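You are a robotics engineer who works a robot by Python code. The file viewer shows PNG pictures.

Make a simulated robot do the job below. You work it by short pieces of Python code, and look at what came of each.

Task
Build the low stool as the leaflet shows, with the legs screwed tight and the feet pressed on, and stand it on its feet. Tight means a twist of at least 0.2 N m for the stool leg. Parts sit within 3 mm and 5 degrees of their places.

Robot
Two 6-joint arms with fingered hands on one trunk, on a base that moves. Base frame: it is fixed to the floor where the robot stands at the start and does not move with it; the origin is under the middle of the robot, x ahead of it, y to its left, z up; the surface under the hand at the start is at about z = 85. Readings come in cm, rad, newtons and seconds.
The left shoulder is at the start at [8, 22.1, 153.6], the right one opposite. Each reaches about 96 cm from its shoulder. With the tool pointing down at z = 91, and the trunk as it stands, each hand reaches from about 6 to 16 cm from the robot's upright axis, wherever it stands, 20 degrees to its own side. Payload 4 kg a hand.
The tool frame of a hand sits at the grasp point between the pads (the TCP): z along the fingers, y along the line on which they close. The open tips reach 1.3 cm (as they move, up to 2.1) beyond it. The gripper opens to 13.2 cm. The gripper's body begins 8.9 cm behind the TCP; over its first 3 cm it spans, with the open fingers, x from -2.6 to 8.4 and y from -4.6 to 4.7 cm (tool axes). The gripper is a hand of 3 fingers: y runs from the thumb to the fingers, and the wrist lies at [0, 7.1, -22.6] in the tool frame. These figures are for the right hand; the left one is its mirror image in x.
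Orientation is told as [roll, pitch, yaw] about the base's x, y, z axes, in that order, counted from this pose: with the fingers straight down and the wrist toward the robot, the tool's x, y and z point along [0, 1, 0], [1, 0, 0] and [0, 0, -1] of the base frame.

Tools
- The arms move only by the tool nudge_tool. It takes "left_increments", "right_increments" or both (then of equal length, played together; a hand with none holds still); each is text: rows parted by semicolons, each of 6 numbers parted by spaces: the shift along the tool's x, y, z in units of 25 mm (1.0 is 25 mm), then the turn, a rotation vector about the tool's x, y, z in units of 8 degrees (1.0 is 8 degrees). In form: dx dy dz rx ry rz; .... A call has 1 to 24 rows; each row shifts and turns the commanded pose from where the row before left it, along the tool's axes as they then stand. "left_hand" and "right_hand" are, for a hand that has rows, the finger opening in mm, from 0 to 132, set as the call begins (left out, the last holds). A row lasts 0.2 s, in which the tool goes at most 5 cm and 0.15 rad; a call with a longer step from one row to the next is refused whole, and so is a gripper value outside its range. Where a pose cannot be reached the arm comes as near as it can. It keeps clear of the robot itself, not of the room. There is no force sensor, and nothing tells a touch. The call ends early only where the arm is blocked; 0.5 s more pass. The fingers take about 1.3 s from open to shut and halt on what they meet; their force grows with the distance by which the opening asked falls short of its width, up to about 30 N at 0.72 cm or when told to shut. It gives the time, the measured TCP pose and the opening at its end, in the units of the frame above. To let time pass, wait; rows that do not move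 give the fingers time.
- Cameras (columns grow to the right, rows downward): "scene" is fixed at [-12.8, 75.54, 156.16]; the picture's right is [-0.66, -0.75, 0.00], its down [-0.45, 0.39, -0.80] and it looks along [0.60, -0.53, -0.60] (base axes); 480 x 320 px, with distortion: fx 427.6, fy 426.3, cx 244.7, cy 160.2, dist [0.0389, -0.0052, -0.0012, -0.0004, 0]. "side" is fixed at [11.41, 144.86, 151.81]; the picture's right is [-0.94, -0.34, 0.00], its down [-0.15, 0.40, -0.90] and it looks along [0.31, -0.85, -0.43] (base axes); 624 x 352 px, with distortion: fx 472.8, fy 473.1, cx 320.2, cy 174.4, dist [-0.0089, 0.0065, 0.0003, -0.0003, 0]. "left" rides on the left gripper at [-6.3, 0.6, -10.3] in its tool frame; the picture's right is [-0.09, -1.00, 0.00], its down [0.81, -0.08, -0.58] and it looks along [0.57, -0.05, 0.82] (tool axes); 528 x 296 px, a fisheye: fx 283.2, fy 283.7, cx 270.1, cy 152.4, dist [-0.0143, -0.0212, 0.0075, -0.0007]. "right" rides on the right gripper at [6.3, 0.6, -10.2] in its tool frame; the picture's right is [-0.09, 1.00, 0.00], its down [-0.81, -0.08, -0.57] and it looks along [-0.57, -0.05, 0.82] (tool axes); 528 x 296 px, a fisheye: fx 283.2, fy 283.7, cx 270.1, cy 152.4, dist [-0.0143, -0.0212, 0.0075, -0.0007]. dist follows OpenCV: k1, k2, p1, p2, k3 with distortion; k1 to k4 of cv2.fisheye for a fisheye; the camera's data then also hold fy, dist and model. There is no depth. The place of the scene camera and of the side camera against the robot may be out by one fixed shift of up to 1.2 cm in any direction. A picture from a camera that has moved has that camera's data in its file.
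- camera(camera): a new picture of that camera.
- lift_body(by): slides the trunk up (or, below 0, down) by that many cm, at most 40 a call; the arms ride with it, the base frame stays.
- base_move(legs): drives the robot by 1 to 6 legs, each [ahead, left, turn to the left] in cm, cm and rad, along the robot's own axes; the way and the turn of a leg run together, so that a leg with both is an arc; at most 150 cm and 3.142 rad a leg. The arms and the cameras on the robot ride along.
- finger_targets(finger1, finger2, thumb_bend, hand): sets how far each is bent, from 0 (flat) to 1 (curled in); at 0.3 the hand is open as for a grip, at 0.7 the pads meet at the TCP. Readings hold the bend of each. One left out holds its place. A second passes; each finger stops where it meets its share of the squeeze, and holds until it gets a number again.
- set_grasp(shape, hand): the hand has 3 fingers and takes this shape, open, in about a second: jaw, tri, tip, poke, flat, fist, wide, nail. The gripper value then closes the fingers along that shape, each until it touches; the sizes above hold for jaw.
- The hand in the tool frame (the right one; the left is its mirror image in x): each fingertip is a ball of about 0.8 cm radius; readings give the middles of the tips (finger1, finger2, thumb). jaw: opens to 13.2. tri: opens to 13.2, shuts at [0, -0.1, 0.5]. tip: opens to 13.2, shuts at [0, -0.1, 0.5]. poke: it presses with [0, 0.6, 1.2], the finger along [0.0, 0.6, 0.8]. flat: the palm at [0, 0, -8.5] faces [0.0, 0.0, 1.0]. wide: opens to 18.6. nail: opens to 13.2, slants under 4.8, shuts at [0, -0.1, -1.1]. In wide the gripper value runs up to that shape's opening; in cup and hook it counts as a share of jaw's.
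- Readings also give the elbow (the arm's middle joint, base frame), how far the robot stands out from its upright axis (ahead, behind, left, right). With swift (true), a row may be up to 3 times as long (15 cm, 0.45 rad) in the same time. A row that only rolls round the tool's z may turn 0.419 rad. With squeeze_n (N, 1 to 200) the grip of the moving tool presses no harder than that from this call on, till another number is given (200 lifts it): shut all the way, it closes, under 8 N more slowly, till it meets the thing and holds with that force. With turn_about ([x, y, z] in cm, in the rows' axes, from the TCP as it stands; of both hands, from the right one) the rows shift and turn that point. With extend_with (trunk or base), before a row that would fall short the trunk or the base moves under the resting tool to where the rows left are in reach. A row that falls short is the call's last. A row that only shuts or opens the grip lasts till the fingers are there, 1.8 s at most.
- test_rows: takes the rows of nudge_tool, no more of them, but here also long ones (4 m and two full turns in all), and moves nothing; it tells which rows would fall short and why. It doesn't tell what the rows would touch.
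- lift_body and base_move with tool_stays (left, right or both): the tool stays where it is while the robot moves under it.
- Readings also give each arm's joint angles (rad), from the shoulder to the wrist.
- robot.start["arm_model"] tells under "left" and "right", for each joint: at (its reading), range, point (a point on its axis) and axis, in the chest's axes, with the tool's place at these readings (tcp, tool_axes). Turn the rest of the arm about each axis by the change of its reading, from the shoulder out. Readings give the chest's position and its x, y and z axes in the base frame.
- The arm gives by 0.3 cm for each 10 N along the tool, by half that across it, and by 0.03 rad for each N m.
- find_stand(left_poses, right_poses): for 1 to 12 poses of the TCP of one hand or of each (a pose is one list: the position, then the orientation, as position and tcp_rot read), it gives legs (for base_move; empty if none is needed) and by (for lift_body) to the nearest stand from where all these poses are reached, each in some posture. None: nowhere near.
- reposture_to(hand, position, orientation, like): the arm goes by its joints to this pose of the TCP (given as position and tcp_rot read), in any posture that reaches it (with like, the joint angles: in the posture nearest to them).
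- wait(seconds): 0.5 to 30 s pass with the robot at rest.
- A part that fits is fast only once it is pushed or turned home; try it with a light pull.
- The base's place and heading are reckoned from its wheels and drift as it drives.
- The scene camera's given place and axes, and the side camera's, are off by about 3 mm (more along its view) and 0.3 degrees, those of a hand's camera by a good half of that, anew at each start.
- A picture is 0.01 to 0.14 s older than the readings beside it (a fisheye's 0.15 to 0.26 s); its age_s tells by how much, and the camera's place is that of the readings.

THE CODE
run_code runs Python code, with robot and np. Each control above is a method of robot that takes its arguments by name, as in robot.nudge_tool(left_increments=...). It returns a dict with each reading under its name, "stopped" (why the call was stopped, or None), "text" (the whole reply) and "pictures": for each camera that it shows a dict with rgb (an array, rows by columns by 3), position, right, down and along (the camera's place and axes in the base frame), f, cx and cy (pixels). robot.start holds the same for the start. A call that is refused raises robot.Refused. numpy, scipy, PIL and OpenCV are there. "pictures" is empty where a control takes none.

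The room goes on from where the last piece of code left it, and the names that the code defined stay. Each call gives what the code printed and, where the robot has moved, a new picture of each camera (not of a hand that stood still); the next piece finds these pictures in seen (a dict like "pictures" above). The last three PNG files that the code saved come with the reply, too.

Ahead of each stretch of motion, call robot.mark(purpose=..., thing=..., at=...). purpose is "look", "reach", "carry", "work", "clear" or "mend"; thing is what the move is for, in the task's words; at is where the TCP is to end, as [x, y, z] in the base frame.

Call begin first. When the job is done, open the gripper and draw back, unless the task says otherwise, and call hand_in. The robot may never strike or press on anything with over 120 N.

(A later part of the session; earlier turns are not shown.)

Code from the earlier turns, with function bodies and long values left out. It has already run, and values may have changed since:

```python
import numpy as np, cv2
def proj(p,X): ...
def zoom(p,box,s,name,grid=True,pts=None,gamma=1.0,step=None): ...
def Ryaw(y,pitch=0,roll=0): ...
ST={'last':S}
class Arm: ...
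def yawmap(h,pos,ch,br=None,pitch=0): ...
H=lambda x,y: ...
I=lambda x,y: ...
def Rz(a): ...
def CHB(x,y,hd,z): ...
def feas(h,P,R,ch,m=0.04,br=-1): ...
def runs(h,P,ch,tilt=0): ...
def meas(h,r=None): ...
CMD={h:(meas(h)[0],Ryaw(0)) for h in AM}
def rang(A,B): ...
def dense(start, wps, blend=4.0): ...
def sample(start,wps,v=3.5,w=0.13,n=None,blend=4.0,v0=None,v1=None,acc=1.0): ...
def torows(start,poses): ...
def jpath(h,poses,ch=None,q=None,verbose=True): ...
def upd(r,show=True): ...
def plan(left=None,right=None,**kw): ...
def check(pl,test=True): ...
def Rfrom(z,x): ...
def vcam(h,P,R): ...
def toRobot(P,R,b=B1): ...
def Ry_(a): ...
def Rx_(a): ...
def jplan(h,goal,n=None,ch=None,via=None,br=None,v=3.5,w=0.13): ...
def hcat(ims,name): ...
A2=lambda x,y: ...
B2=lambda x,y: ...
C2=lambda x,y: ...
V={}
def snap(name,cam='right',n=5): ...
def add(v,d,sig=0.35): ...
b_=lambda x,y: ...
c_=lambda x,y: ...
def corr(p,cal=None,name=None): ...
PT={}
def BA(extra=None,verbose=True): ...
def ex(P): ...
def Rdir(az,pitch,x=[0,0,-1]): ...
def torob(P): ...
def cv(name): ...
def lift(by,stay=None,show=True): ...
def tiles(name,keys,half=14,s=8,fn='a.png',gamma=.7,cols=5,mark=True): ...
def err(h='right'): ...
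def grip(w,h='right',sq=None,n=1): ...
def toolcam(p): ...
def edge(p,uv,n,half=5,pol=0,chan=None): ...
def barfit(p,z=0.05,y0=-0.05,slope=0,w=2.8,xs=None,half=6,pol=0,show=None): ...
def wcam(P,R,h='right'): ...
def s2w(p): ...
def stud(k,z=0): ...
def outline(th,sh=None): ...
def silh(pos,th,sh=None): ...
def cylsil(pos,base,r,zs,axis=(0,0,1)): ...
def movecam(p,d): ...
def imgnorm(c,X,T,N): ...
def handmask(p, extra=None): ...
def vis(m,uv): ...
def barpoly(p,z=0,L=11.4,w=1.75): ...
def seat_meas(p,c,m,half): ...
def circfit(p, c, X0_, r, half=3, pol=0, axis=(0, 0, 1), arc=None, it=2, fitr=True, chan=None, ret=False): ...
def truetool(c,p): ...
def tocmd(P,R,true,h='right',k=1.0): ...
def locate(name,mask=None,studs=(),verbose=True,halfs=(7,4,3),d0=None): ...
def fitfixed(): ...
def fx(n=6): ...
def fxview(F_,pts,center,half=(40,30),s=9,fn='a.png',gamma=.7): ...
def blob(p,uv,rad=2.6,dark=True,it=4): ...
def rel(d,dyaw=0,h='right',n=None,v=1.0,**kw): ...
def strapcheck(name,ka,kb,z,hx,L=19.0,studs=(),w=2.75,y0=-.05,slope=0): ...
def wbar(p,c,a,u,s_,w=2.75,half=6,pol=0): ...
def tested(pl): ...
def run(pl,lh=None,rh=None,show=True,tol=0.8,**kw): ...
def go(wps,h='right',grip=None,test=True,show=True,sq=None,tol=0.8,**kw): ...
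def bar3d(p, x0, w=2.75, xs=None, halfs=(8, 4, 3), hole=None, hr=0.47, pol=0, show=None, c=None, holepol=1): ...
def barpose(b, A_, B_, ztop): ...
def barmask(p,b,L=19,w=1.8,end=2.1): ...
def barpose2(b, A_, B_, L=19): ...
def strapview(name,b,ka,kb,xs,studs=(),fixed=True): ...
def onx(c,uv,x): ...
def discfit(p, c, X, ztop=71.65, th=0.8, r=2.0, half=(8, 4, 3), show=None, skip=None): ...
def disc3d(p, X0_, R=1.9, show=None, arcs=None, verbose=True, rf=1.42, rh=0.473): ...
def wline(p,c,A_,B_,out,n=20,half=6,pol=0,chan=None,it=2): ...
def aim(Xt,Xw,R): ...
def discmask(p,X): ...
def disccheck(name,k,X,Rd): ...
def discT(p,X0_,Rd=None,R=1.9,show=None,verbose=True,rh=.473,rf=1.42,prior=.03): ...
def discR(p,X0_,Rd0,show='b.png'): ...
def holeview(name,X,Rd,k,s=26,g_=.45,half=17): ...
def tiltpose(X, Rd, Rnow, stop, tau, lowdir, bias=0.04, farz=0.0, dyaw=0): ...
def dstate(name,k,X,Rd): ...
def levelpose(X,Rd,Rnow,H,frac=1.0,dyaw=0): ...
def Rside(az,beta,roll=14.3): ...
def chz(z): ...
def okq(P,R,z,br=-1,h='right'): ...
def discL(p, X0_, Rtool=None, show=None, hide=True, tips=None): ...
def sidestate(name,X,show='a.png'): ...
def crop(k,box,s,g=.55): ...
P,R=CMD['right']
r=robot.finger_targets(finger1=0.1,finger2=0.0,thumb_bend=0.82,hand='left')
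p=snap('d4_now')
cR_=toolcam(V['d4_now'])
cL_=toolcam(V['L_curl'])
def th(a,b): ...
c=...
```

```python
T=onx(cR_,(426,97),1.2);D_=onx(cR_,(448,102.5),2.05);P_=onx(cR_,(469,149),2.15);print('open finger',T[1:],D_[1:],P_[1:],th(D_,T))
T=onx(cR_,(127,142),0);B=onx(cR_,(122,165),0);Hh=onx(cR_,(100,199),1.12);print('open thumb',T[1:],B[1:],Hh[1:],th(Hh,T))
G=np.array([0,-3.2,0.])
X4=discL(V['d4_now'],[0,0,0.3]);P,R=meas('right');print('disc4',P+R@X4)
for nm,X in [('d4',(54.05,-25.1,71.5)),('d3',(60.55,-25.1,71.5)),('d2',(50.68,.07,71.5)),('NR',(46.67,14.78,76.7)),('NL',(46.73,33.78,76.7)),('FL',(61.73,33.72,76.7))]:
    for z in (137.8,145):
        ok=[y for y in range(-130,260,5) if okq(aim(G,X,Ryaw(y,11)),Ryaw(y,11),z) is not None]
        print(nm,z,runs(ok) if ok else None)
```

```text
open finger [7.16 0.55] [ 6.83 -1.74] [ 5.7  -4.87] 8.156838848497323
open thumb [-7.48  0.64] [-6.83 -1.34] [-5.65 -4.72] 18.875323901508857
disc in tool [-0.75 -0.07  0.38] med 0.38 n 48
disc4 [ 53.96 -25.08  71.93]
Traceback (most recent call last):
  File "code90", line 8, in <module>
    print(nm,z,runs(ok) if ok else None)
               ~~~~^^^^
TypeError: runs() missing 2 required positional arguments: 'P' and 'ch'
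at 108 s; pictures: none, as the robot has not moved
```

```python
for k in ['d4_pre','d4_at','d4_press','d4_at3','d4_at4','d4_now']:
    P,R=V[k]['tcp'];X0=R.T@(np.array([54.0,-25.05,71.7])-P)
    X=discL(V[k],X0,show='a.png' if k=='d4_now' else None,tips=V['d4_now']['tips']);print(k,P+R@X,'thumb z',(P+R@[0,-3.05,.4])[2],'f2',(P+R@[-1.23,2.9,.5])[2])
for k,X0 in [('d1_pre',(71.7,0,71.7)),('d1_at',(71.7,0,71.7)),('d1_at2',(71.9,-.4,71.7)),('d1_at3',(72.4,-.9,71.7)),('d1_c2',(76.7,3.87,71.7))]:
    P,R=V[k]['tcp'];X=discL(V[k],R.T@(np.array(X0)-P),tips=[[1.2,3.1,.5],[-1.2,3.1,.5],[0,-3.2,.4]]);print(k,P+R@X)
def rr(ok):
    o=[];
    for y in ok:
        if o and y-o[-1][1]<=5:o[-1][1]=y
        else:o.append([y,y])
    return o
for nm,X in [('d4',(54.05,-25.1,71.5)),('d3',(60.55,-25.1,71.5)),('d2',(50.68,.07,71.5)),('NR',(46.67,14.78,76.7)),('NL',(46.73,33.78,76.7)),('FL',(61.73,33.72,76.7))]:
    for z in (137.8,145):
        print(nm,z,rr([y for y in range(-130,260,5) if okq(aim(G,X,Ryaw(y,11)),Ryaw(y,11),z) is not None]))
```

```text
disc in tool [-3.2  -1.05  1.88] med 0.11 n 90
d4_pre [ 54.12 -25.24  71.63] thumb z 74.59527538251761 f2 74.84147536782712
disc in tool [-0.87 -0.    0.58] med 0.15 n 88
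d4_at [ 54.01 -25.17  71.47] thumb z 71.60705628494345 f2 71.8512933109916
disc in tool [-0.72  0.24  0.56] med 0.13 n 84
d4_press [ 54.09 -25.15  71.76] thumb z 71.7730773708127 f2 71.88542457899406
disc in tool [-0.77  0.06  0.57] med 0.15 n 87
d4_at3 [ 54.05 -25.19  71.59] thumb z 71.65488919970923 f2 71.84303753443778
disc in tool [-0.83 -0.03  0.49] med 0.15 n 86
d4_at4 [ 54.05 -25.13  71.65] thumb z 71.80058857901038 f2 71.88425790784166
disc in tool [-1.01 -0.14  0.59] med 0.11 n 89
d4_now [ 53.97 -25.12  71.58] thumb z 71.91204646555947 f2 72.09331798523105
disc in tool [-0.17  0.14  4.59] med 0.18 n 90
d1_pre [71.63 -0.06 71.63]
disc in tool [-0.04  0.09 -0.98] med 0.15 n 82
d1_at [71.69  0.08 71.67]
disc in tool [-0.03  0.13  0.61] med 0.19 n 90
d1_at2 [71.88 -0.26 71.56]
disc in tool [0.14 0.11 0.61] med 0.20 n 88
d1_at3 [72.29 -0.88 71.57]
disc in tool [ 0.22 -0.05  0.16] med 0.12 n 88
d1_c2 [76.55  3.72 71.68]
d4 137.8 [[-130, -85], [70, 145], [215, 255]]
d4 145 [[-130, -40], [25, 155], [205, 255]]
d3 137.8 [[-130, -75], [65, 170], [195, 255]]
d3 145 [[-130, -55], [45, 170], [180, 255]]
d2 137.8 [[-130, -35], [110, 215], [225, 255]]
d2 145 [[-130, 10], [70, 215], [225, 255]]
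NR 137.8 [[-130, -130], [-115, -20], [135, 230], [245, 255]]
NR 145 [[-130, -130], [-115, 5], [110, 230], [245, 255]]
NL 137.8 [[-130, -120], [-105, -35], [170, 240], [255, 255]]
NL 145 [[-130, -120], [-105, -60], [195, 240], [255, 255]]
FL 137.8 [[-130, -130], [-115, -75], [190, 230], [245, 255]]
FL 145 [[-130, -130], [-120, -115], [225, 230], [240, 245]]
at 108 s; pictures: a.png
```

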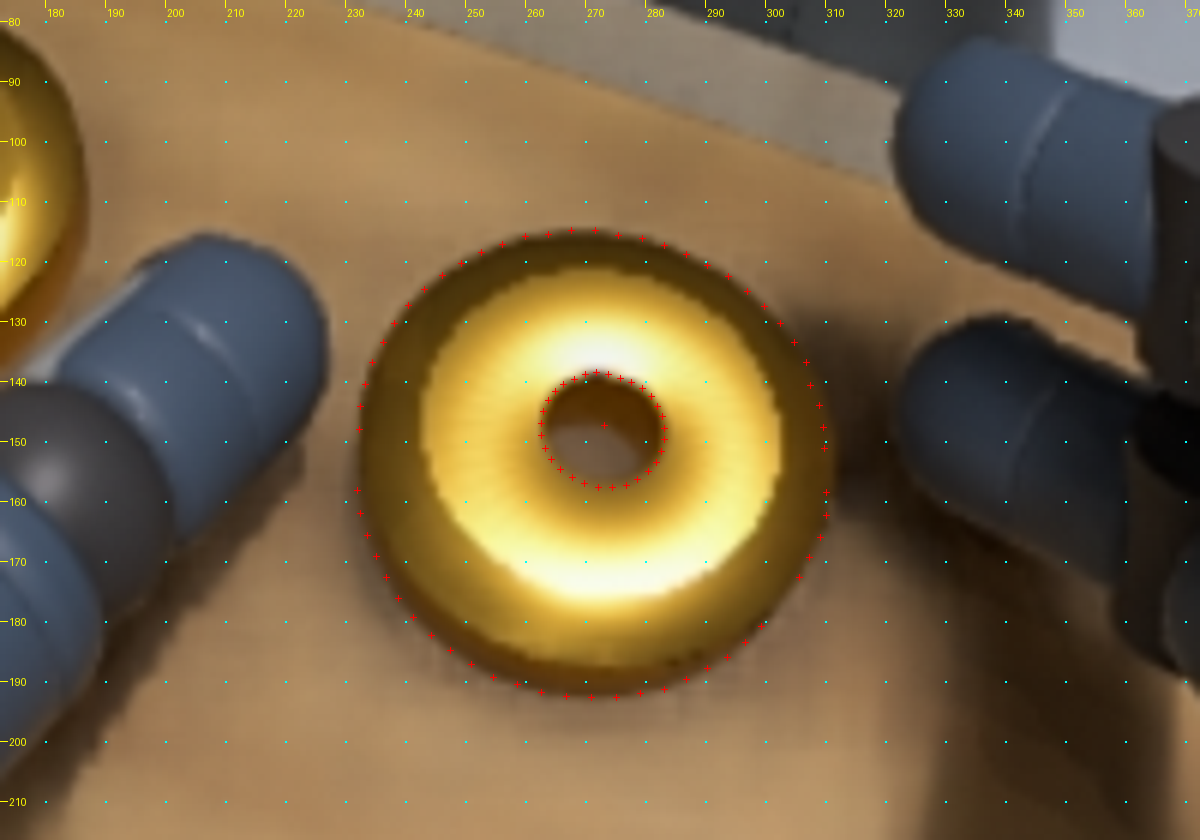

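```python
print(PT)
def seg(a,b,r,n=None):
    a=np.array(a,float);b=np.array(b,float);n=n or int(np.linalg.norm(b-a)/(r*.7))+2
    return [np.r_[a+(b-a)*t,r] for t in np.linspace(0,1,n)]
def hmodel(w=42,h='right',tips=None):
    y=w/20+.85;S=[]
    yf,yt,zf,zt=(y,-y,.5,.4) if tips is None else (tips[0][1],tips[2][1],tips[0][2],tips[2][2])
    thf=np.radians(np.interp(yf,[-1,.85,2.9,7.4],[72,52,36,-8]));tht=np.radians(np.interp(-yt,[-.85,.9,3.05,7.5],[49,37,23.5,-19]))
    for x in (-1.2,1.2):
        t=np.array([x,yf,zf]);d=t+2.2*np.array([0,np.sin(thf),-np.cos(thf)]);k=np.array([x,np.interp(yf,[-1,2.9,7.4],[3.6,4.95,5.7]),np.interp(yf,[-1,2.9,7.4],[-3.9,-4.55,-4.87])])
        S+=seg(t,d,.85)+seg(d,k,.95)+seg(k,[x,3.5,-9],1.1)
    t=np.array([0,yt,zt]);k=t+5.45*np.array([0,-np.sin(tht),-np.cos(tht)]);S+=seg(t,(t+k)/2,.85)+seg((t+k)/2,k,1.05)+seg(k,[0,-3.5,-9],1.2)
    nf=len(S)
    S+=seg([0,-1.9,-11.5],[0,1.9,-11.5],2.9)+seg([0,1,-14],[0,7.1,-22.6],4.0)+seg([3,.6,-11],[6.9,.6,-11.2],2.0)
    S=np.array(S)
    if h=='left':S[:,0]*=-1
    return S
def dbox(p,lo,hi):
    q=np.maximum(np.array(lo)-p,p-np.array(hi));return np.linalg.norm(np.maximum(q,0),axis=-1)+np.minimum(q.max(-1),0)
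def dcap(p,a,b,r):
    a=np.array(a,float);b=np.array(b,float);t=np.clip((p-a)@(b-a)/((b-a)@(b-a)),0,1);return np.linalg.norm(p-a-t[...,None]*(b-a),axis=-1)-r
def dcyl(p,c,r,z0,z1):
    q=np.stack([np.linalg.norm(p[...,:2]-c[:2],axis=-1)-r,np.maximum(z0-p[...,2],p[...,2]-z1)],-1);return np.linalg.norm(np.maximum(q,0),axis=-1)+np.minimum(q.max(-1),0)
OB={}
def cyl(n,c,r,z0,z1): OB[n]=lambda p,c=np.array(c,float),r=r,z0=z0,z1=z1:dcyl(p,c,r,z0,z1)
def box(n,lo,hi): OB[n]=lambda p,lo=lo,hi=hi:dbox(p,lo,hi)
def cap(n,a,b,r): OB[n]=lambda p,a=a,b=b,r=r:dcap(p,a,b,r)
box('ntable',(34,-120,81.5),(130,-30.8,85.2));box('equip',(66,-60,85),(130,-35,112));box('tray',(37.2,-28.7,60),(92,5,70.67));box('table',(36,-31,60),(105,43,70.3))
box('rodA',(39.5,-12.5,70),(65.7,-11.5,72.05));box('rodB',(39.4,-3.4,70),(68.5,-2.4,72.05))
box('b1',(59.9,-19.5,72),(63.1,3.5,72.5));box('b2',(65.2,-25.8,70.7),(68.3,-7,72.9));box('b3',(74.6,-21,70),(77.7,-2.1,71.12));box('b4',(82.9,-28.3,70),(85.9,-5.2,71.12))
for n,c in dict(foot1=(65.6,.66),foot2=(45.62,.44),foot3=(72.46,-11.22),foot4=(74.04,-23.8)).items():cyl(n,c,1.5,70,73.6)
for n,c in dict(disc2=(50.68,.07),disc3=(60.55,-25.09),disc4=(54.03,-25.13)).items():cyl(n,c,1.9,70,71.67)
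SL0=[(80.07,-3.98),(79.96,-10.93),(79.87,-17.98),(79.73,-24.95)];LG0=[(88.71,-5.75),(88.58,-12.79),(88.49,-19.82),(88.38,-26.84)]
for i,c in enumerate(SL0):cyl('sl%d'%(i+1),c,1.2,70,80.4)
for i,c in enumerate(LG0):cyl('leg%d'%(i+1),c,1.2,70,102.5)
for k in ('FR','NR','FL','NL'):cyl('st'+k,stud(k)[:2],.4,72,75.85)
box('seat',(40,9.5,70),(68.5,39,72.85))
def dleaf(p):
    a=np.array([79.7,70.3]);b=np.array([95.5,96.4]);q=p[...,[0,2]];t=np.clip((q-a)@(b-a)/((b-a)@(b-a)),0,1);d=np.linalg.norm(q-a-t[...,None]*(b-a),axis=-1)
    return np.hypot(d,np.maximum(0,np.maximum(-1.2-p[...,1],p[...,1]-41.5)))-.2
OB['leaflet']=dleaf
def clear(poses,w=42,h='right',tips=None,skip=(),extra=None,lim=2.0,arm=True,z=None):
    S=hmodel(w,h,tips)
    if extra is not None:S=np.r_[S,np.array(extra)]
    out={}
    for i,(P,R) in enumerate(poses):
        p=P+S[:,:3]@R.T;r=S[:,3]
        for n,f in OB.items():
            if n in skip:continue
            d=f(p)-r;j=d.argmin()
            if d[j]<out.get(n,(lim,))[0]:out[n]=(round(float(d[j]),2),i,tuple(np.round(S[j,:3],1).tolist()))
    print('clear:',sorted(out.items(),key=lambda x:x[1][0]));return out
Rg=Ryaw(125,11);Pg=aim(G,(54.03,-25.13,71.5),Rg)
P,R=CMD['right']
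wps=[(P+[0,.5,3.2],R,2.5),(Pg+[0,0,4.0],Rg)]
pl=plan(right=wps,v=3,w=.14);check(pl);clear(pl['right']);print(len(pl['right']))
clear([(Pg,Rg)],tips=[[1.2,-.9,-.5],0,[0,-6.2,.4]])
```

```text
{'trayNL': array([37.79,  5.07, 70.41]), 'trayFL': array([77.16,  4.52, 70.33]), 'disc1': array([71.59, -0.09, 71.67]), 'disc2': array([50.68,  0.07, 71.68]), 'disc3': array([ 60.55, -25.09,  71.64]), 'disc4': array([ 53.95, -24.97,  71.66]), 'foot1': array([65.6 ,  0.66, 73.61]), 'foot2': array([45.62,  0.44, 73.6 ]), 'foot3': array([ 72.46, -11.22,  73.62]), 'g1a': array([56.55,  1.95, 72.39]), 'g1b': array([ 56.15, -17.04,  72.57]), 'g2a': array([42.28, -7.89, 72.76]), 'g2b': array([ 46.94, -26.17,  71.57]), 'b1a': array([61.73,  1.51, 72.44]), 'b1b': array([ 61.26, -17.48,  72.63]), 'b2a': array([66.93, -8.9 , 72.78]), 'b2b': array([ 66.63, -23.84,  71.35]), 'b3a': array([76.35, -4.06, 71.17]), 'b3b': array([ 76.  , -19.09,  71.22]), 'sl1': array([80.07, -3.98, 80.37]), 'sl2': array([ 79.96, -10.93,  80.37]), 'sl3': array([ 79.87, -17.98,  80.37]), 'sl1b': array([80.15, -4.15, 70.75]), 'FRt': array([61.69, 14.63, 75.88]), 'NRt': array([46.66, 14.68, 75.9 ]), 'FLt': array([61.75, 33.59, 75.88]), 'NLt': array([46.72, 33.65, 75.88]), 'FRb': array([61.69, 14.62, 72.84]), 'NRb': array([46.65, 14.69, 72.85]), 'FLb': array([61.74, 33.61, 72.84]), 'NLb': array([46.71, 33.64, 72.84]), 'sl4': array([ 79.73, -24.95,  80.38]), 'foot4': array([ 74.04, -23.78,  73.61]), 'leg1': array([ 88.71,  -5.75, 102.46]), 'leg2': array([ 88.58, -12.79, 102.46]), 'leg3': array([ 88.49, -19.82, 102.47]), 'leg4': array([ 88.38, -26.84, 102.47]), 'sh1': array([88.71, -5.75, 89.58]), 'sh2': array([ 88.58, -12.79,  89.53]), 'sh3': array([ 88.49, -19.82,  89.49]), 'sh4': array([ 88.38, -26.84,  89.5 ]), 'lfTL':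 array([95.57, 40.95, 96.4 ]), 'lfTR': array([95.35, -1.34, 96.22]), 'lfBR': array([79.71, -0.74, 70.46]), 'b4a': array([84.27, -7.11, 71.42])}
right n 15 min margin 0.10 maxstep 0.10 bad [] qend [ 0.18 -0.38  0.    1.88 -0.88 -1.33 -1.69]
every row is in reach
right fingertips at the last pose, as now bent (base frame): [[49.6, -20.8, 73.9], [51.6, -19.5, 73.9], [54.0, -25.0, 75.0]]
clear: [('disc4', (1.27, 0, (0.0, -3.0, 0.4))), ('disc3', (1.67, 0, (0.0, -3.0, 0.4))), ('tray', (1.93, 0, (0.0, -3.0, 0.4)))]
15
clear: [('disc4', (-0.11, 0, (-1.2, -0.9, -0.5))), ('tray', (0.03, 0, (-1.2, -0.9, -0.5))), ('table', (0.4, 0, (-1.2, -0.9, -0.5)))]
at 108 s; pictures: scene, side
```

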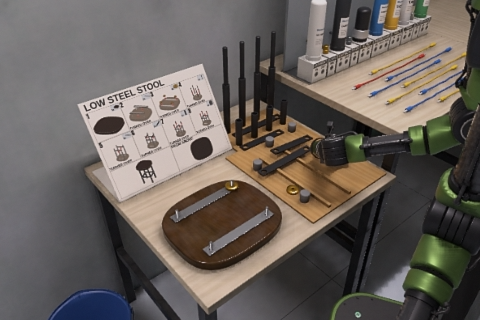

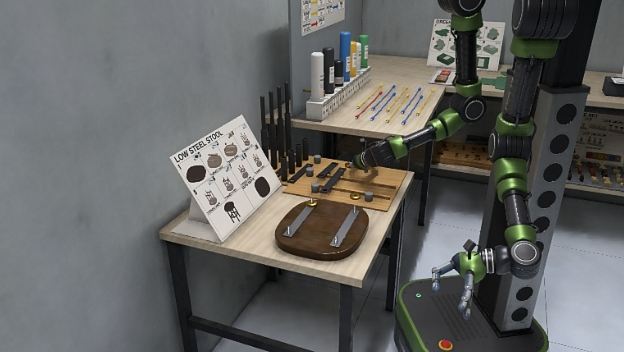

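```python
robot.mark(purpose='reach',thing='disc',at=[float(x) for x in Pg])
go(wps,v=3,w=.14,sq=7)
def ft(h='right',**k):
    r=robot.finger_targets(hand=h,**k);upd(r,[h]);print('tips',r[h+'_fingertips'],'bend',r[h+'_bend']);return r
r=ft(finger1=.79,finger2=.79,thumb_bend=.39)
def snapt(n,h='right'):
    p=snap(n,h);p['tips']=ST['last'][h+'_fingertips'];return p
p=snapt('e4_pre');P,R=meas('right')
X=discL(p,R.T@(np.array([54.03,-25.13,71.63])-P),tips=p['tips']);print(P+R@X)
zoom(p,(60,40,400,280),4,'a.png',gamma=.7,pts=proj(cR_,np.array(p['tips'],float)))
```

```text
right [ 52.1  -22.35  74.79] [ -0.11  11.12 124.79] err [-0.13  0.21 -0.1 ] [-0.03 -0.16 -0.19] w 4.13 chestz 137.82 t 112.4
right [ 52.09 -22.34  74.78] [ -0.11  11.12 124.79] err [-0.14  0.22 -0.11] [-0.03 -0.16 -0.19] w 5.52 chestz 137.82 t 113.7
tips [[1.17, 0.95, 0.04], [-1.14, 0.95, 0.01], [0.07, -5.9, 0.45]] bend [0.71, 0.7, 0.39]
disc in tool [-0.2  -2.64  3.77] med 0.15 n 90
[ 54.16 -24.95  71.59]
at 114 s; pictures: scene, right, side, a.png
```

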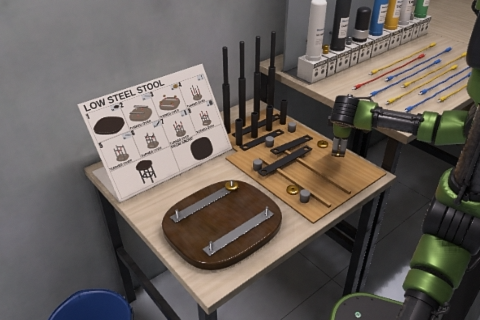

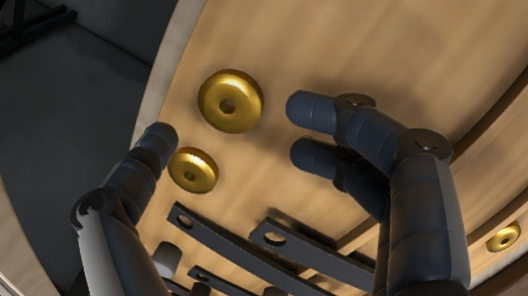

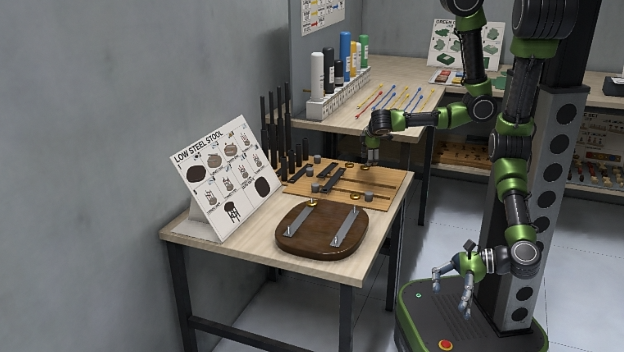

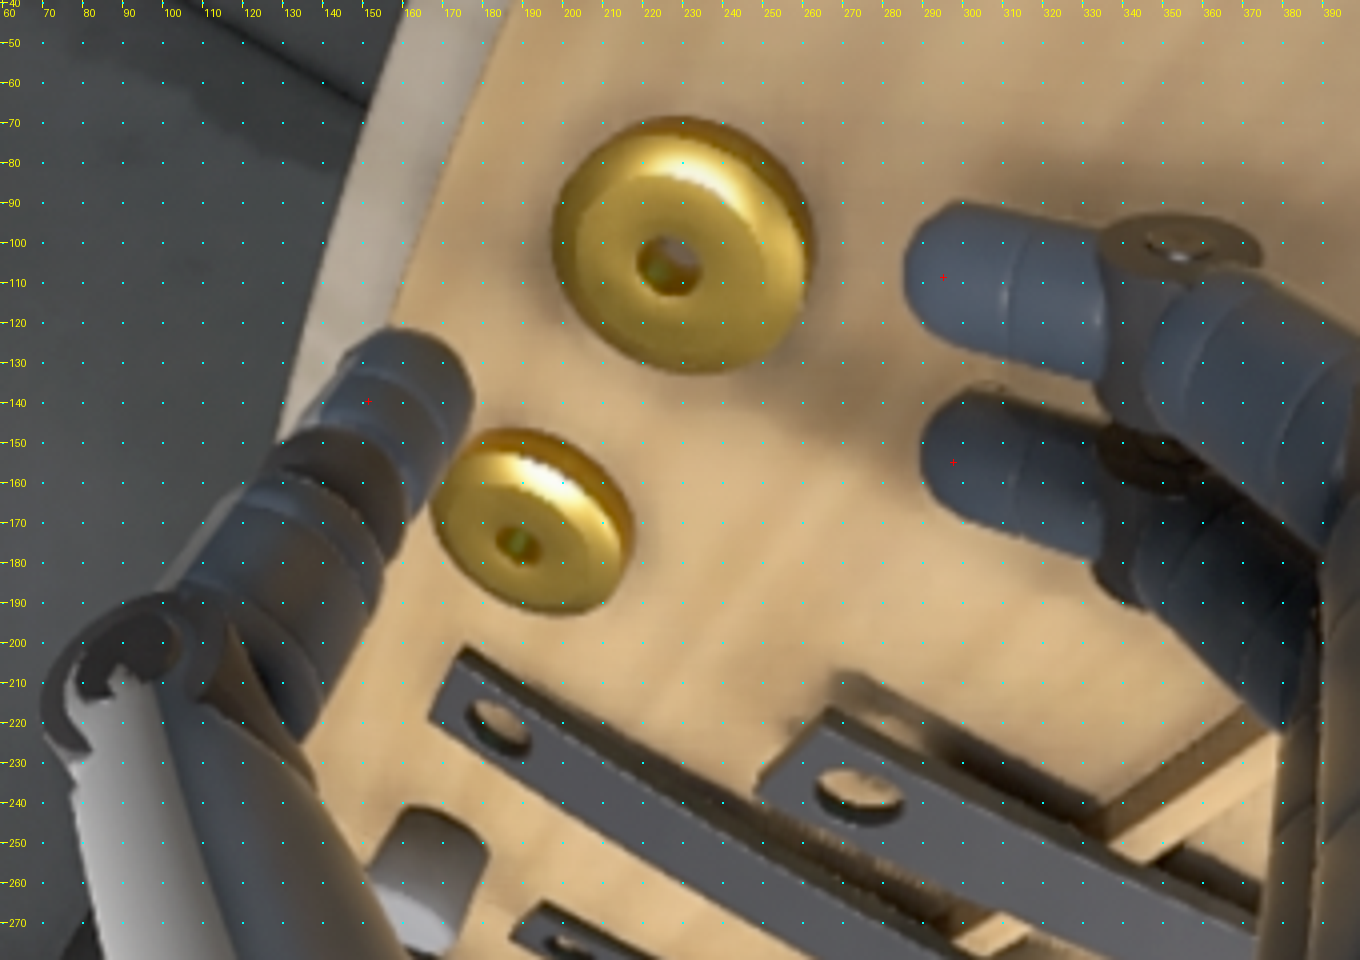

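```python
def rd():
    r=robot.camera(camera='right')
    if 'right_fingertips' in r: ST['last']={**ST['last'],**{k:v for k,v in r.items() if k!='pictures'}}
    return r
r=rd();print(r['text'][:900])
p=snapt('e4_pre')
zoom(p,(60,40,400,280),4,'a.png',gamma=.7,pts=proj(cR_,np.array(p['tips'],float)))
```

```text
taken
at 114 s; pictures: a.png
```

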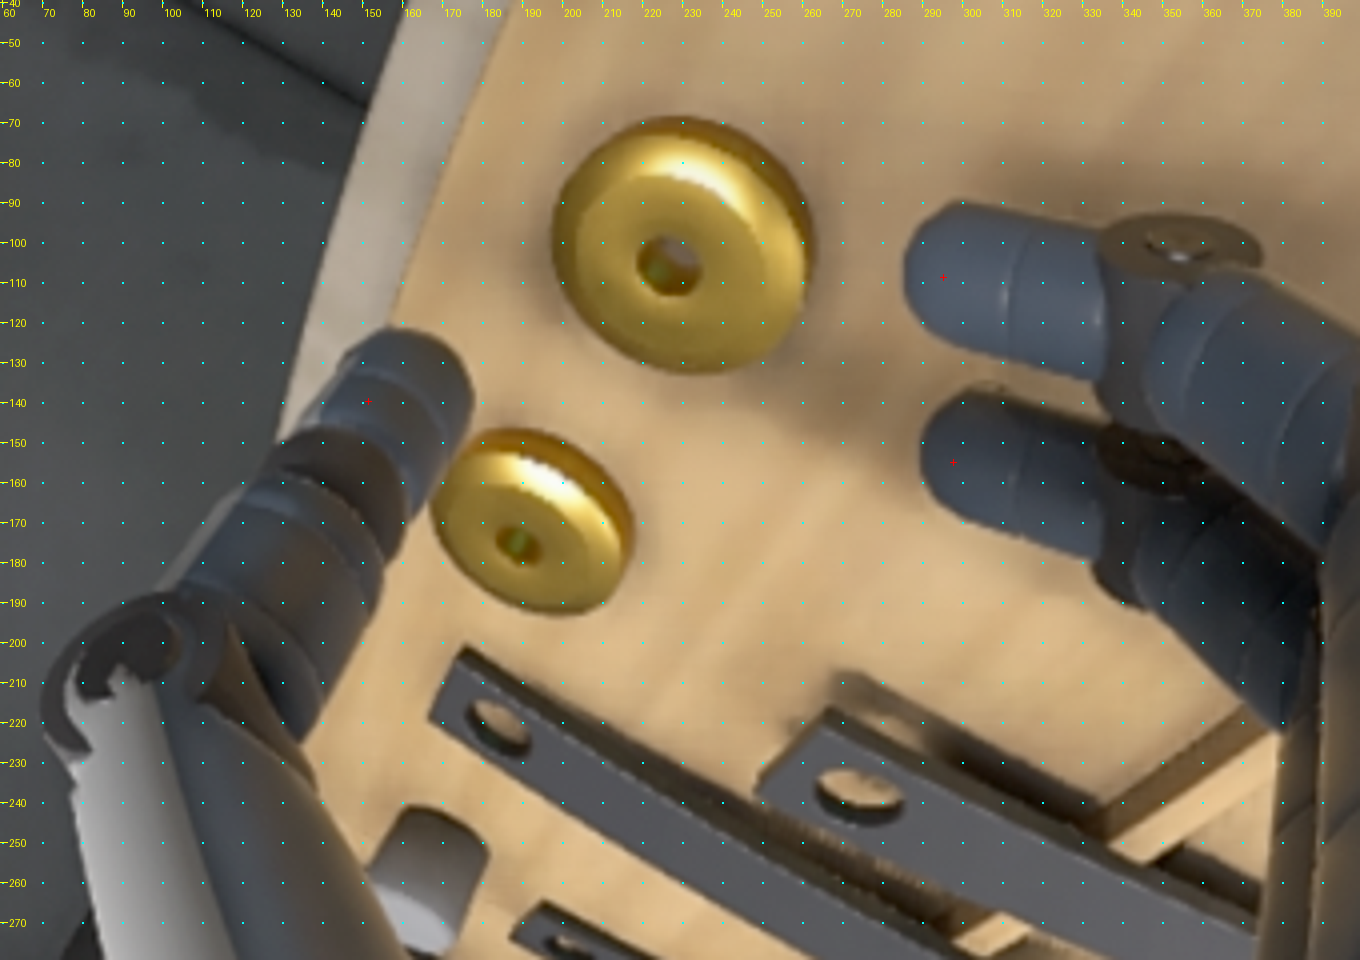

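```python
r=robot.wait(seconds=.8);upd(r,['right']);print(r['right_fingertips'],r['right_bend'])
p=snapt('e4_pre')
zoom(p,(60,40,400,280),4,'a.png',gamma=.7,pts=proj(cR_,np.array(p['tips'],float)))
```

```text
right [ 52.09 -22.34  74.78] [ -0.11  11.12 124.79] err [-0.14  0.22 -0.11] [-0.03 -0.16 -0.19] w 4.59 chestz 137.82 t 114.5
[[1.24, -0.1, -0.39], [-1.21, 0.01, -0.41], [0.0, -5.99, 0.51]] [0.76, 0.76, 0.38]
at 114 s; pictures: scene, right, side, a.png
```

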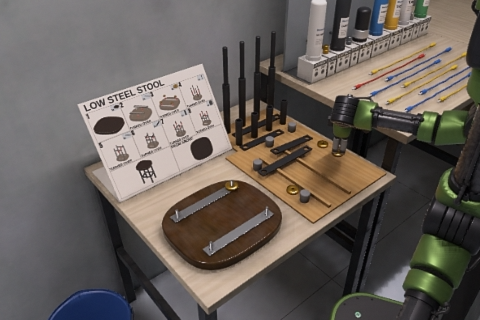

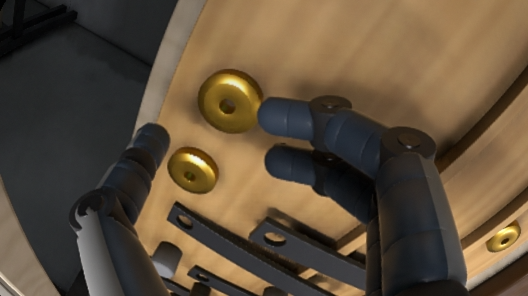

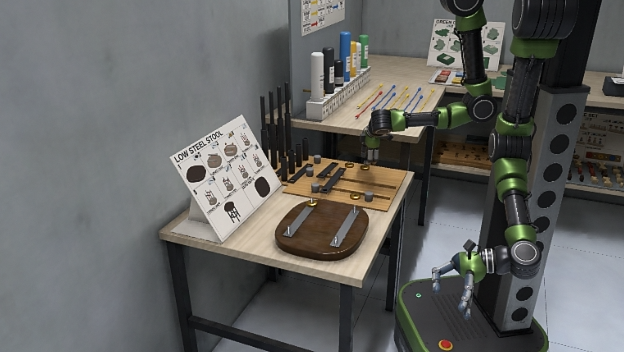

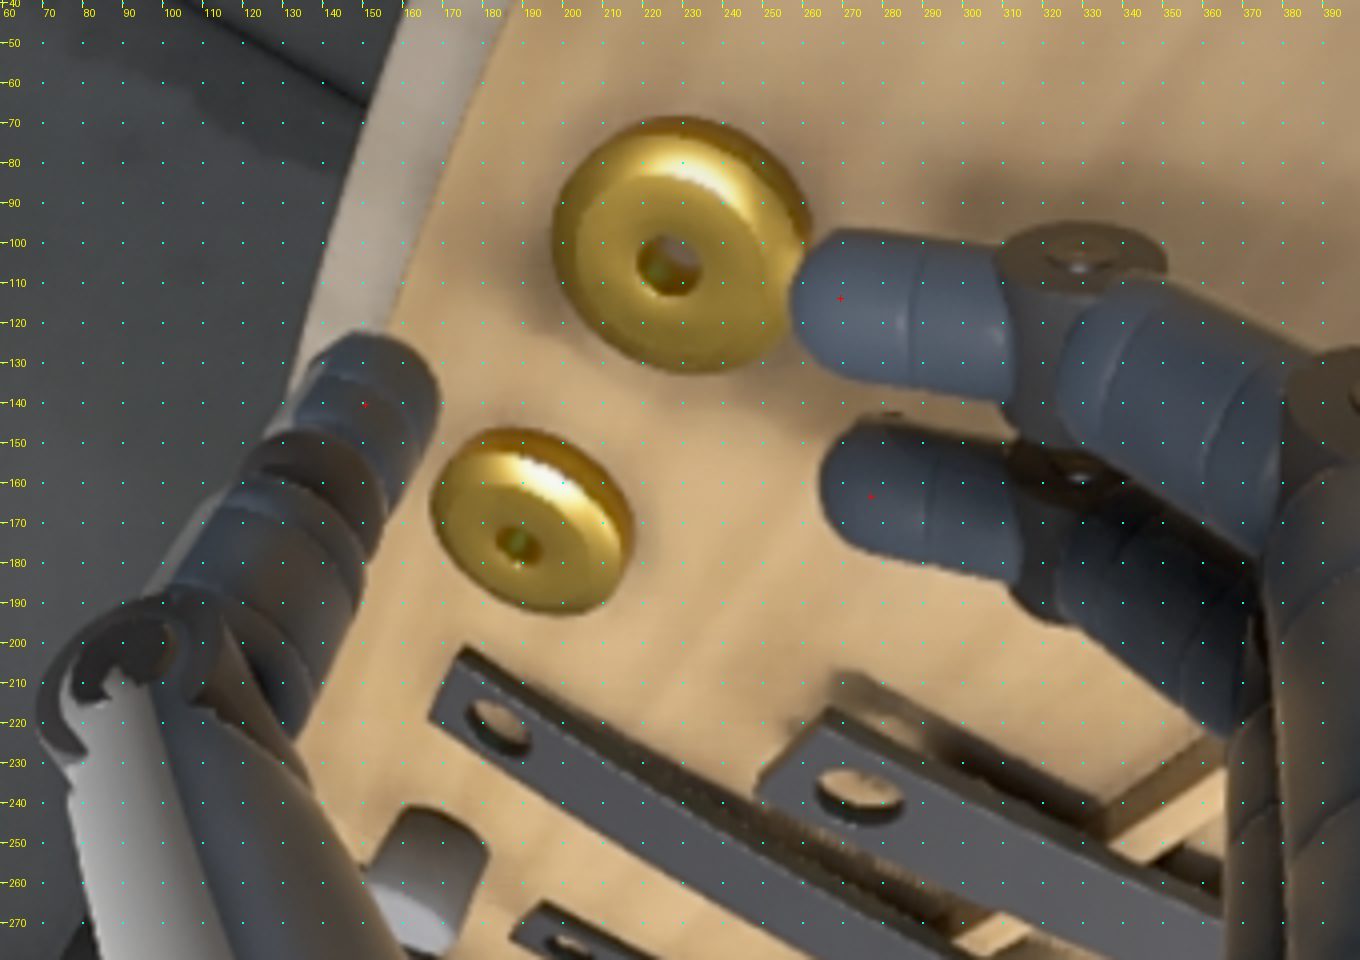

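```python
T=onx(cR_,(276,115.5),1.2);D_=onx(cR_,(329.5,104),2.05);print(T[1:],D_[1:],th(D_,T))
r=ft(finger1=.785,finger2=.785,thumb_bend=.33)
p=snapt('e4_pre')
zoom(p,(60,40,400,280),4,'a.png',gamma=.7,pts=proj(cR_,np.array(p['tips'],float)))
```

```text
[ 0.15 -0.47] [ 2.07 -1.51] 61.44484192964913
right [ 52.09 -22.34  74.78] [ -0.11  11.12 124.79] err [-0.14  0.22 -0.11] [-0.03 -0.16 -0.19] w 4.92 chestz 137.82 t 115.9
tips [[1.13, -0.51, -0.49], [-1.18, -0.58, -0.53], [0.01, -6.79, 0.4]] bend [0.78, 0.78, 0.34]
at 116 s; pictures: scene, right, side, a.png
```

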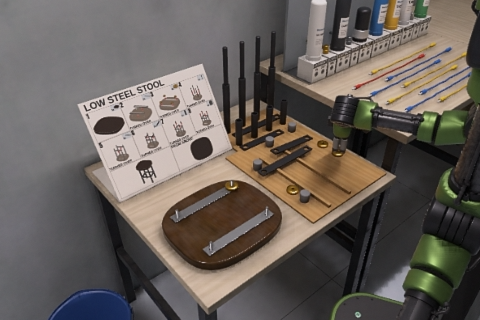

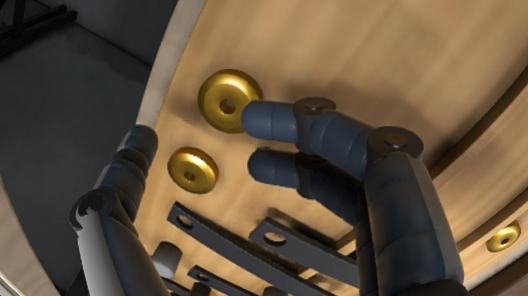

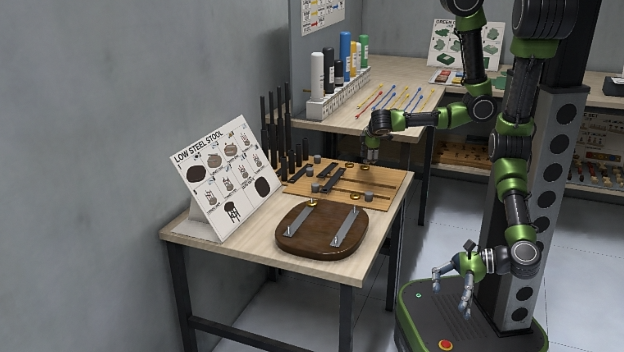

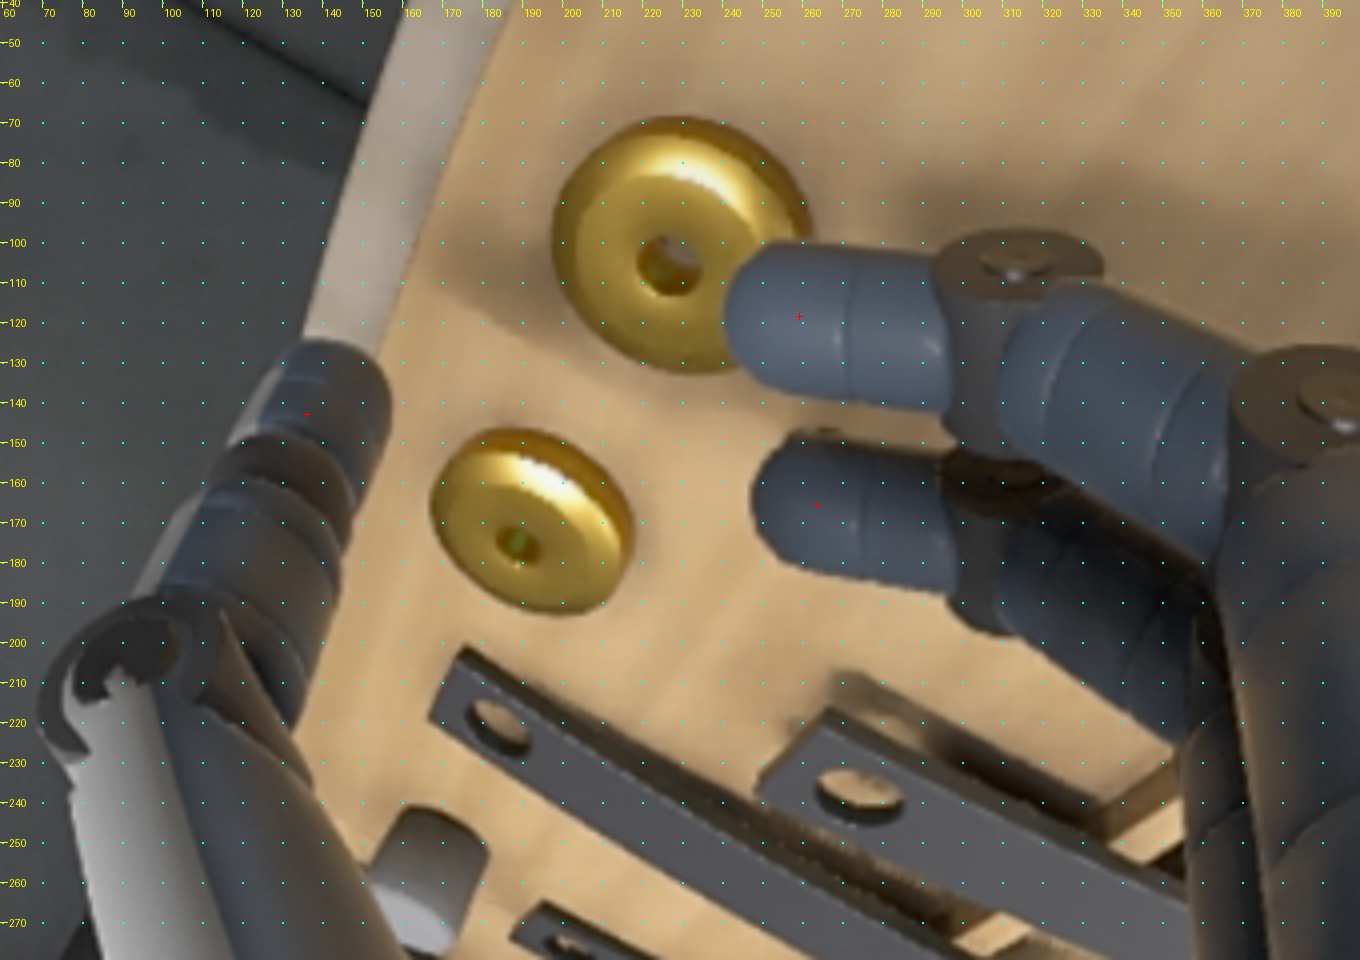

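```python
P,R=meas('right');X=discL(p,R.T@(np.array([54.1,-25.0,71.6])-P),tips=p['tips']);Xw=P+R@X;print(Xw)
Rg=Ryaw(125,11.5);fd=np.array([np.cos(np.radians(125)),np.sin(np.radians(125)),0]);Ft=np.array([0,-.56,-.6])
Pg=aim(Ft,Xw+fd*2.95+[0,0,-1+.88],Rg)
print(Pg)
go([(Pg-err('right')*[.5,.5,0],Rg)],v=1.2,v1=.3)
def estate(n,X0w=None,Xt=None):
    p=snapt(n);P,R=meas('right')
    X=discL(p,Xt if Xt is not None else R.T@(np.array(X0w)-P),tips=p['tips'])
    for nm,t in zip(('f1','f2','th'),p['tips']):
        d=R@(np.array(t)-X);print(nm,'height over tray %.2f radial %.2f'%(d[2]+1,np.linalg.norm(d[:2])))
    print('disc world',P+R@X);zoom(p,(90,60,350,240),5,'a.png',gamma=.7,pts=np.r_[proj(cR_,np.array(p['tips'],float)),[proj(cR_,X)]]);return X
X=estate('e4_at',Xw)
```

```text
disc in tool [-0.2  -2.64  3.78] med 0.15 n 77
[ 54.16 -24.95  71.58]
[ 52.22 -22.18  70.76]
right [ 52.15 -22.2   70.97] [ -0.29  11.63 124.68] err [-0.14  0.09  0.21] [ 0.05 -0.31 -0.27] w 5.08 chestz 137.93 t 117.3
disc in tool [-0.01 -3.59 -0.02] med 0.14 n 85
f1 height over tray 1.01 radial 3.27
f2 height over tray 1.04 radial 3.26
th height over tray 1.29 radial 3.43
disc world [ 54.16 -25.08  71.71]
at 117 s; pictures: scene, right, side, a.png
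```

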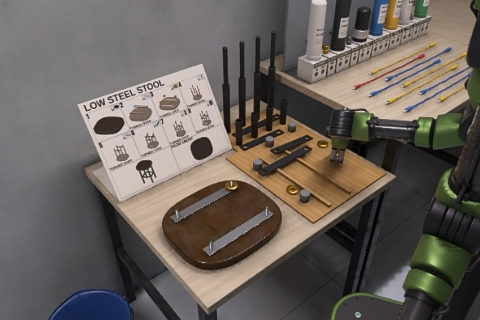

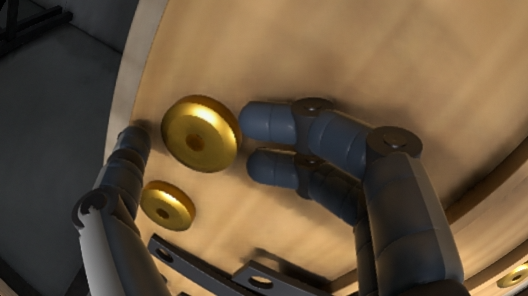

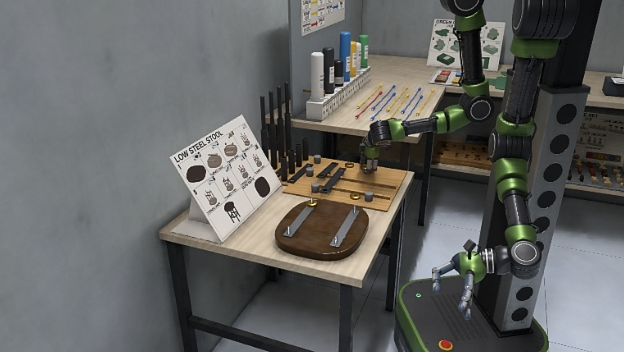

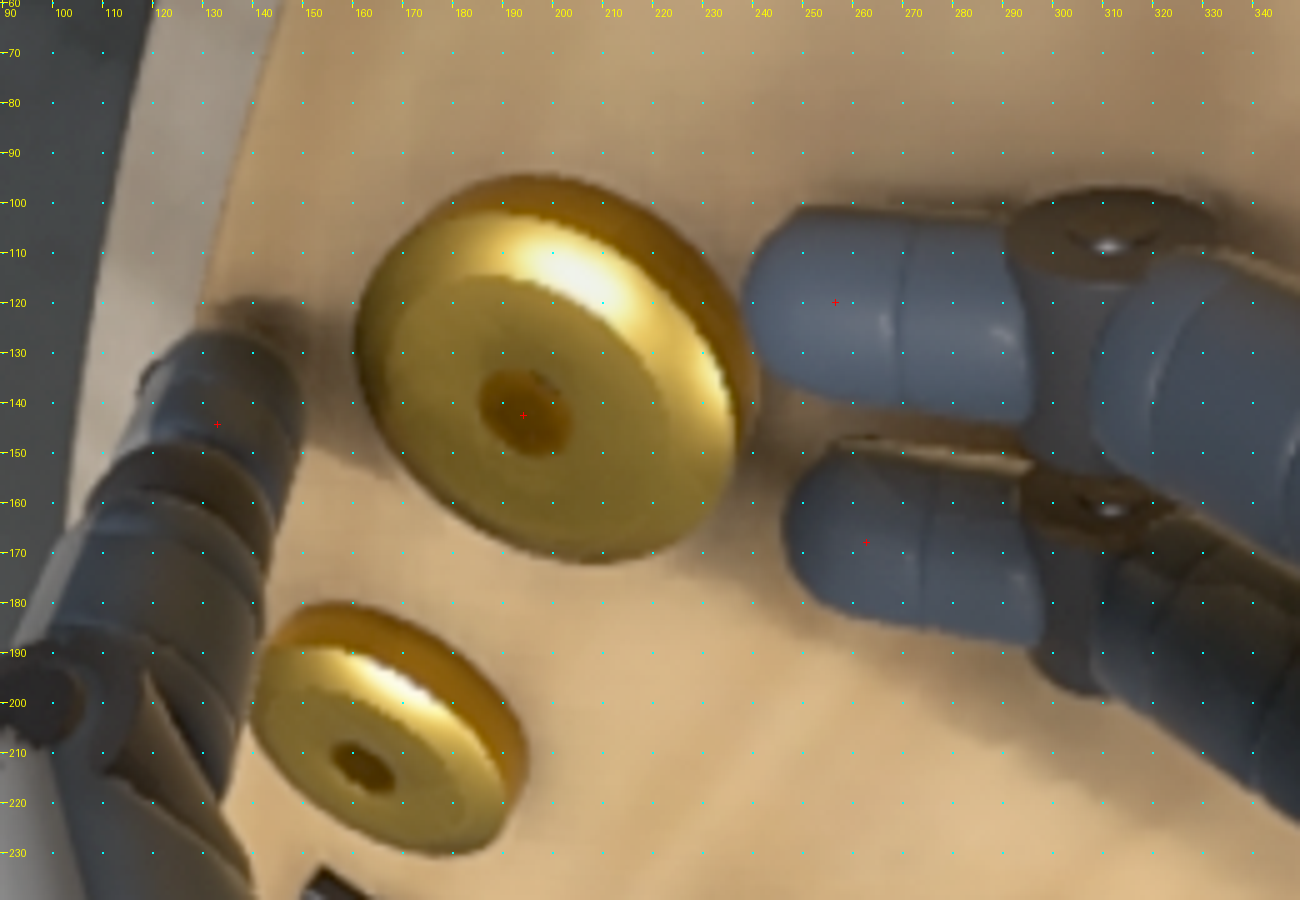

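```python
P,R=CMD['right'];Fw=P+R@Ft;Rn=Ryaw(125,10.4)
go([(aim(Ft,Fw-fd*.3+[0,0,-.02],Rn),Rn)],v=.4,n=1)
r=ft(thumb_bend=.56)
r=robot.wait(seconds=.8);upd(r,['right']);print(r['right_fingertips'],r['right_bend'])
X=estate('e4_grip',Xt=X+[0,.7,-.1])
```

```text
right [ 52.36 -22.21  71.02] [ -0.06  10.71 124.79] err [-0.09  0.32  0.27] [-0.23 -0.23 -0.2 ] w 5.21 chestz 137.93 t 118.1
right [ 52.39 -22.47  70.99] [ -0.11  10.77 124.79] err [-0.06  0.06  0.24] [-0.24 -0.3  -0.19] w 4.39 chestz 137.93 t 119.0
tips [[1.22, -0.58, -0.44], [-1.21, -0.45, -0.52], [-0.08, -6.22, 0.7]] bend [0.78, 0.77, 0.34]
right [ 52.39 -22.46  70.98] [ -0.06  10.77 124.79] err [-0.06  0.07  0.23] [-0.27 -0.26 -0.2 ] w 4.39 chestz 137.93 t 119.8
[[1.22, -0.58, -0.44], [-1.21, -0.45, -0.52], [-0.08, -6.22, 0.7]] [0.78, 0.78, 0.34]
disc in tool [ 0.06 -3.09 -0.06] med 0.16 n 77
f1 height over tray 0.90 radial 2.79
f2 height over tray 0.96 radial 2.96
th height over tray 0.84 radial 3.22
disc world [ 54.07 -24.98  71.62]
at 120 s; pictures: scene, right, side, a.png
```

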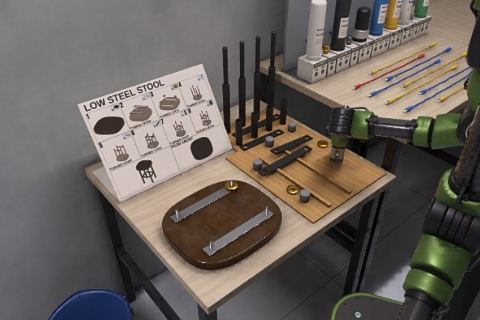

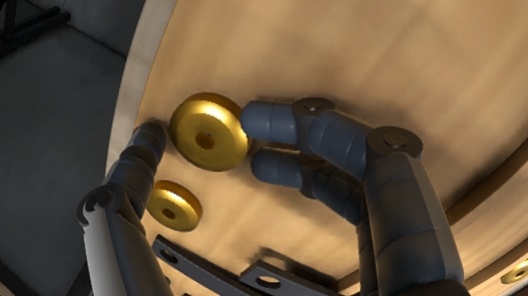

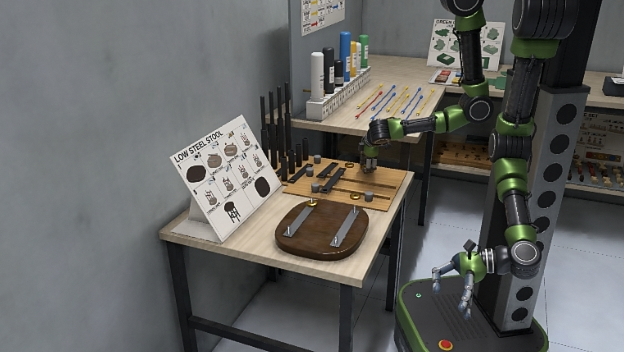

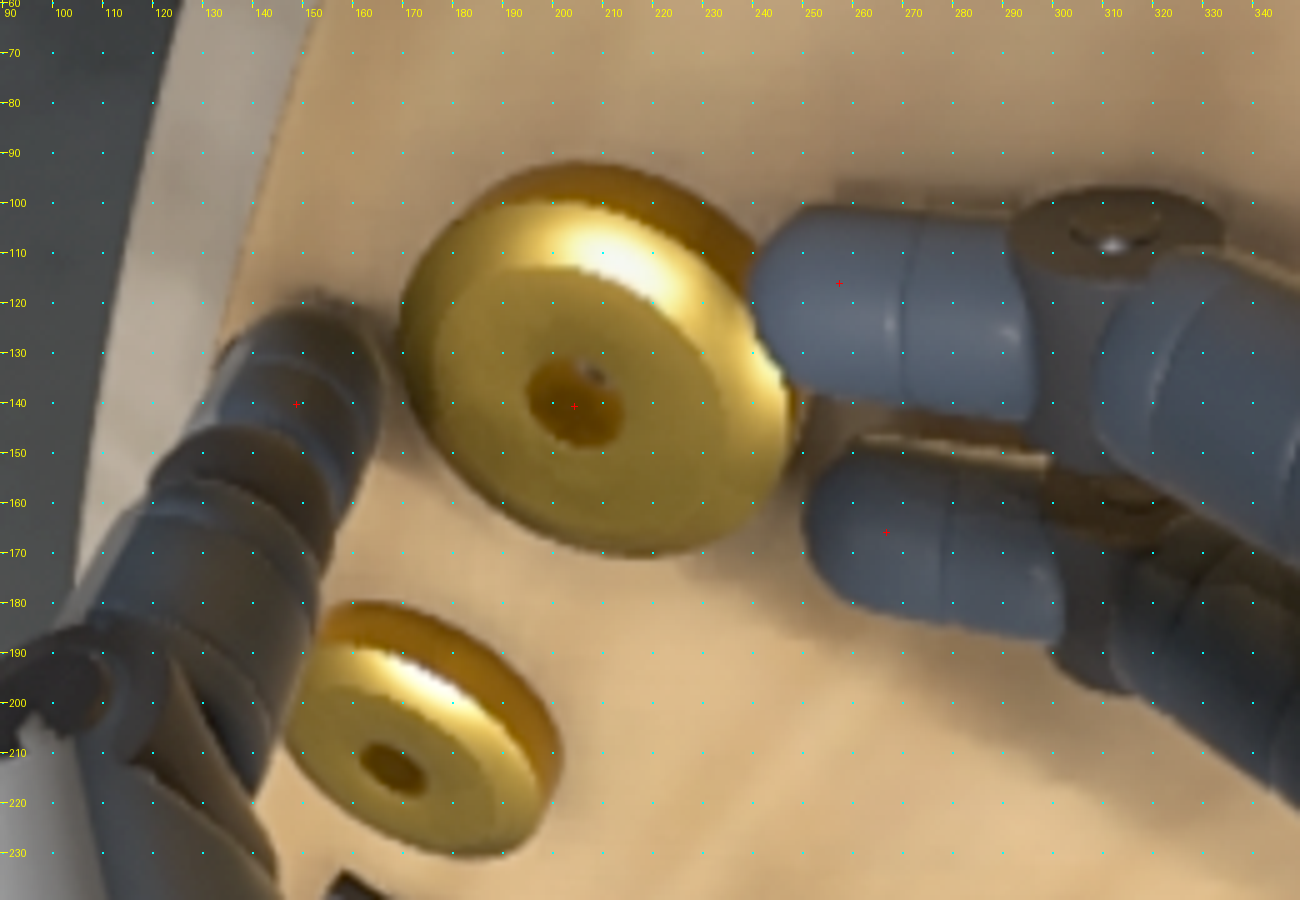

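```python
r=ft(thumb_bend=.47)
X=estate('e4_grip',Xt=X)
```

```text
right [ 52.36 -22.41  70.86] [ -0.11  10.54 124.9 ] err [-0.09  0.12  0.11] [-0.05 -0.17 -0.07] w 4.41 chestz 137.92 t 121.2
tips [[1.25, -0.56, -0.63], [-1.27, -0.49, -0.6], [0.0, -6.34, 0.45]] bend [0.78, 0.78, 0.38]
disc in tool [ 0.07 -3.17 -0.17] med 0.18 n 80
f1 height over tray 0.97 radial 2.90
f2 height over tray 0.93 radial 3.02
th height over tray 0.97 radial 3.24
disc world [ 54.06 -24.98  71.61]
at 121 s; pictures: scene, side, a.png
```

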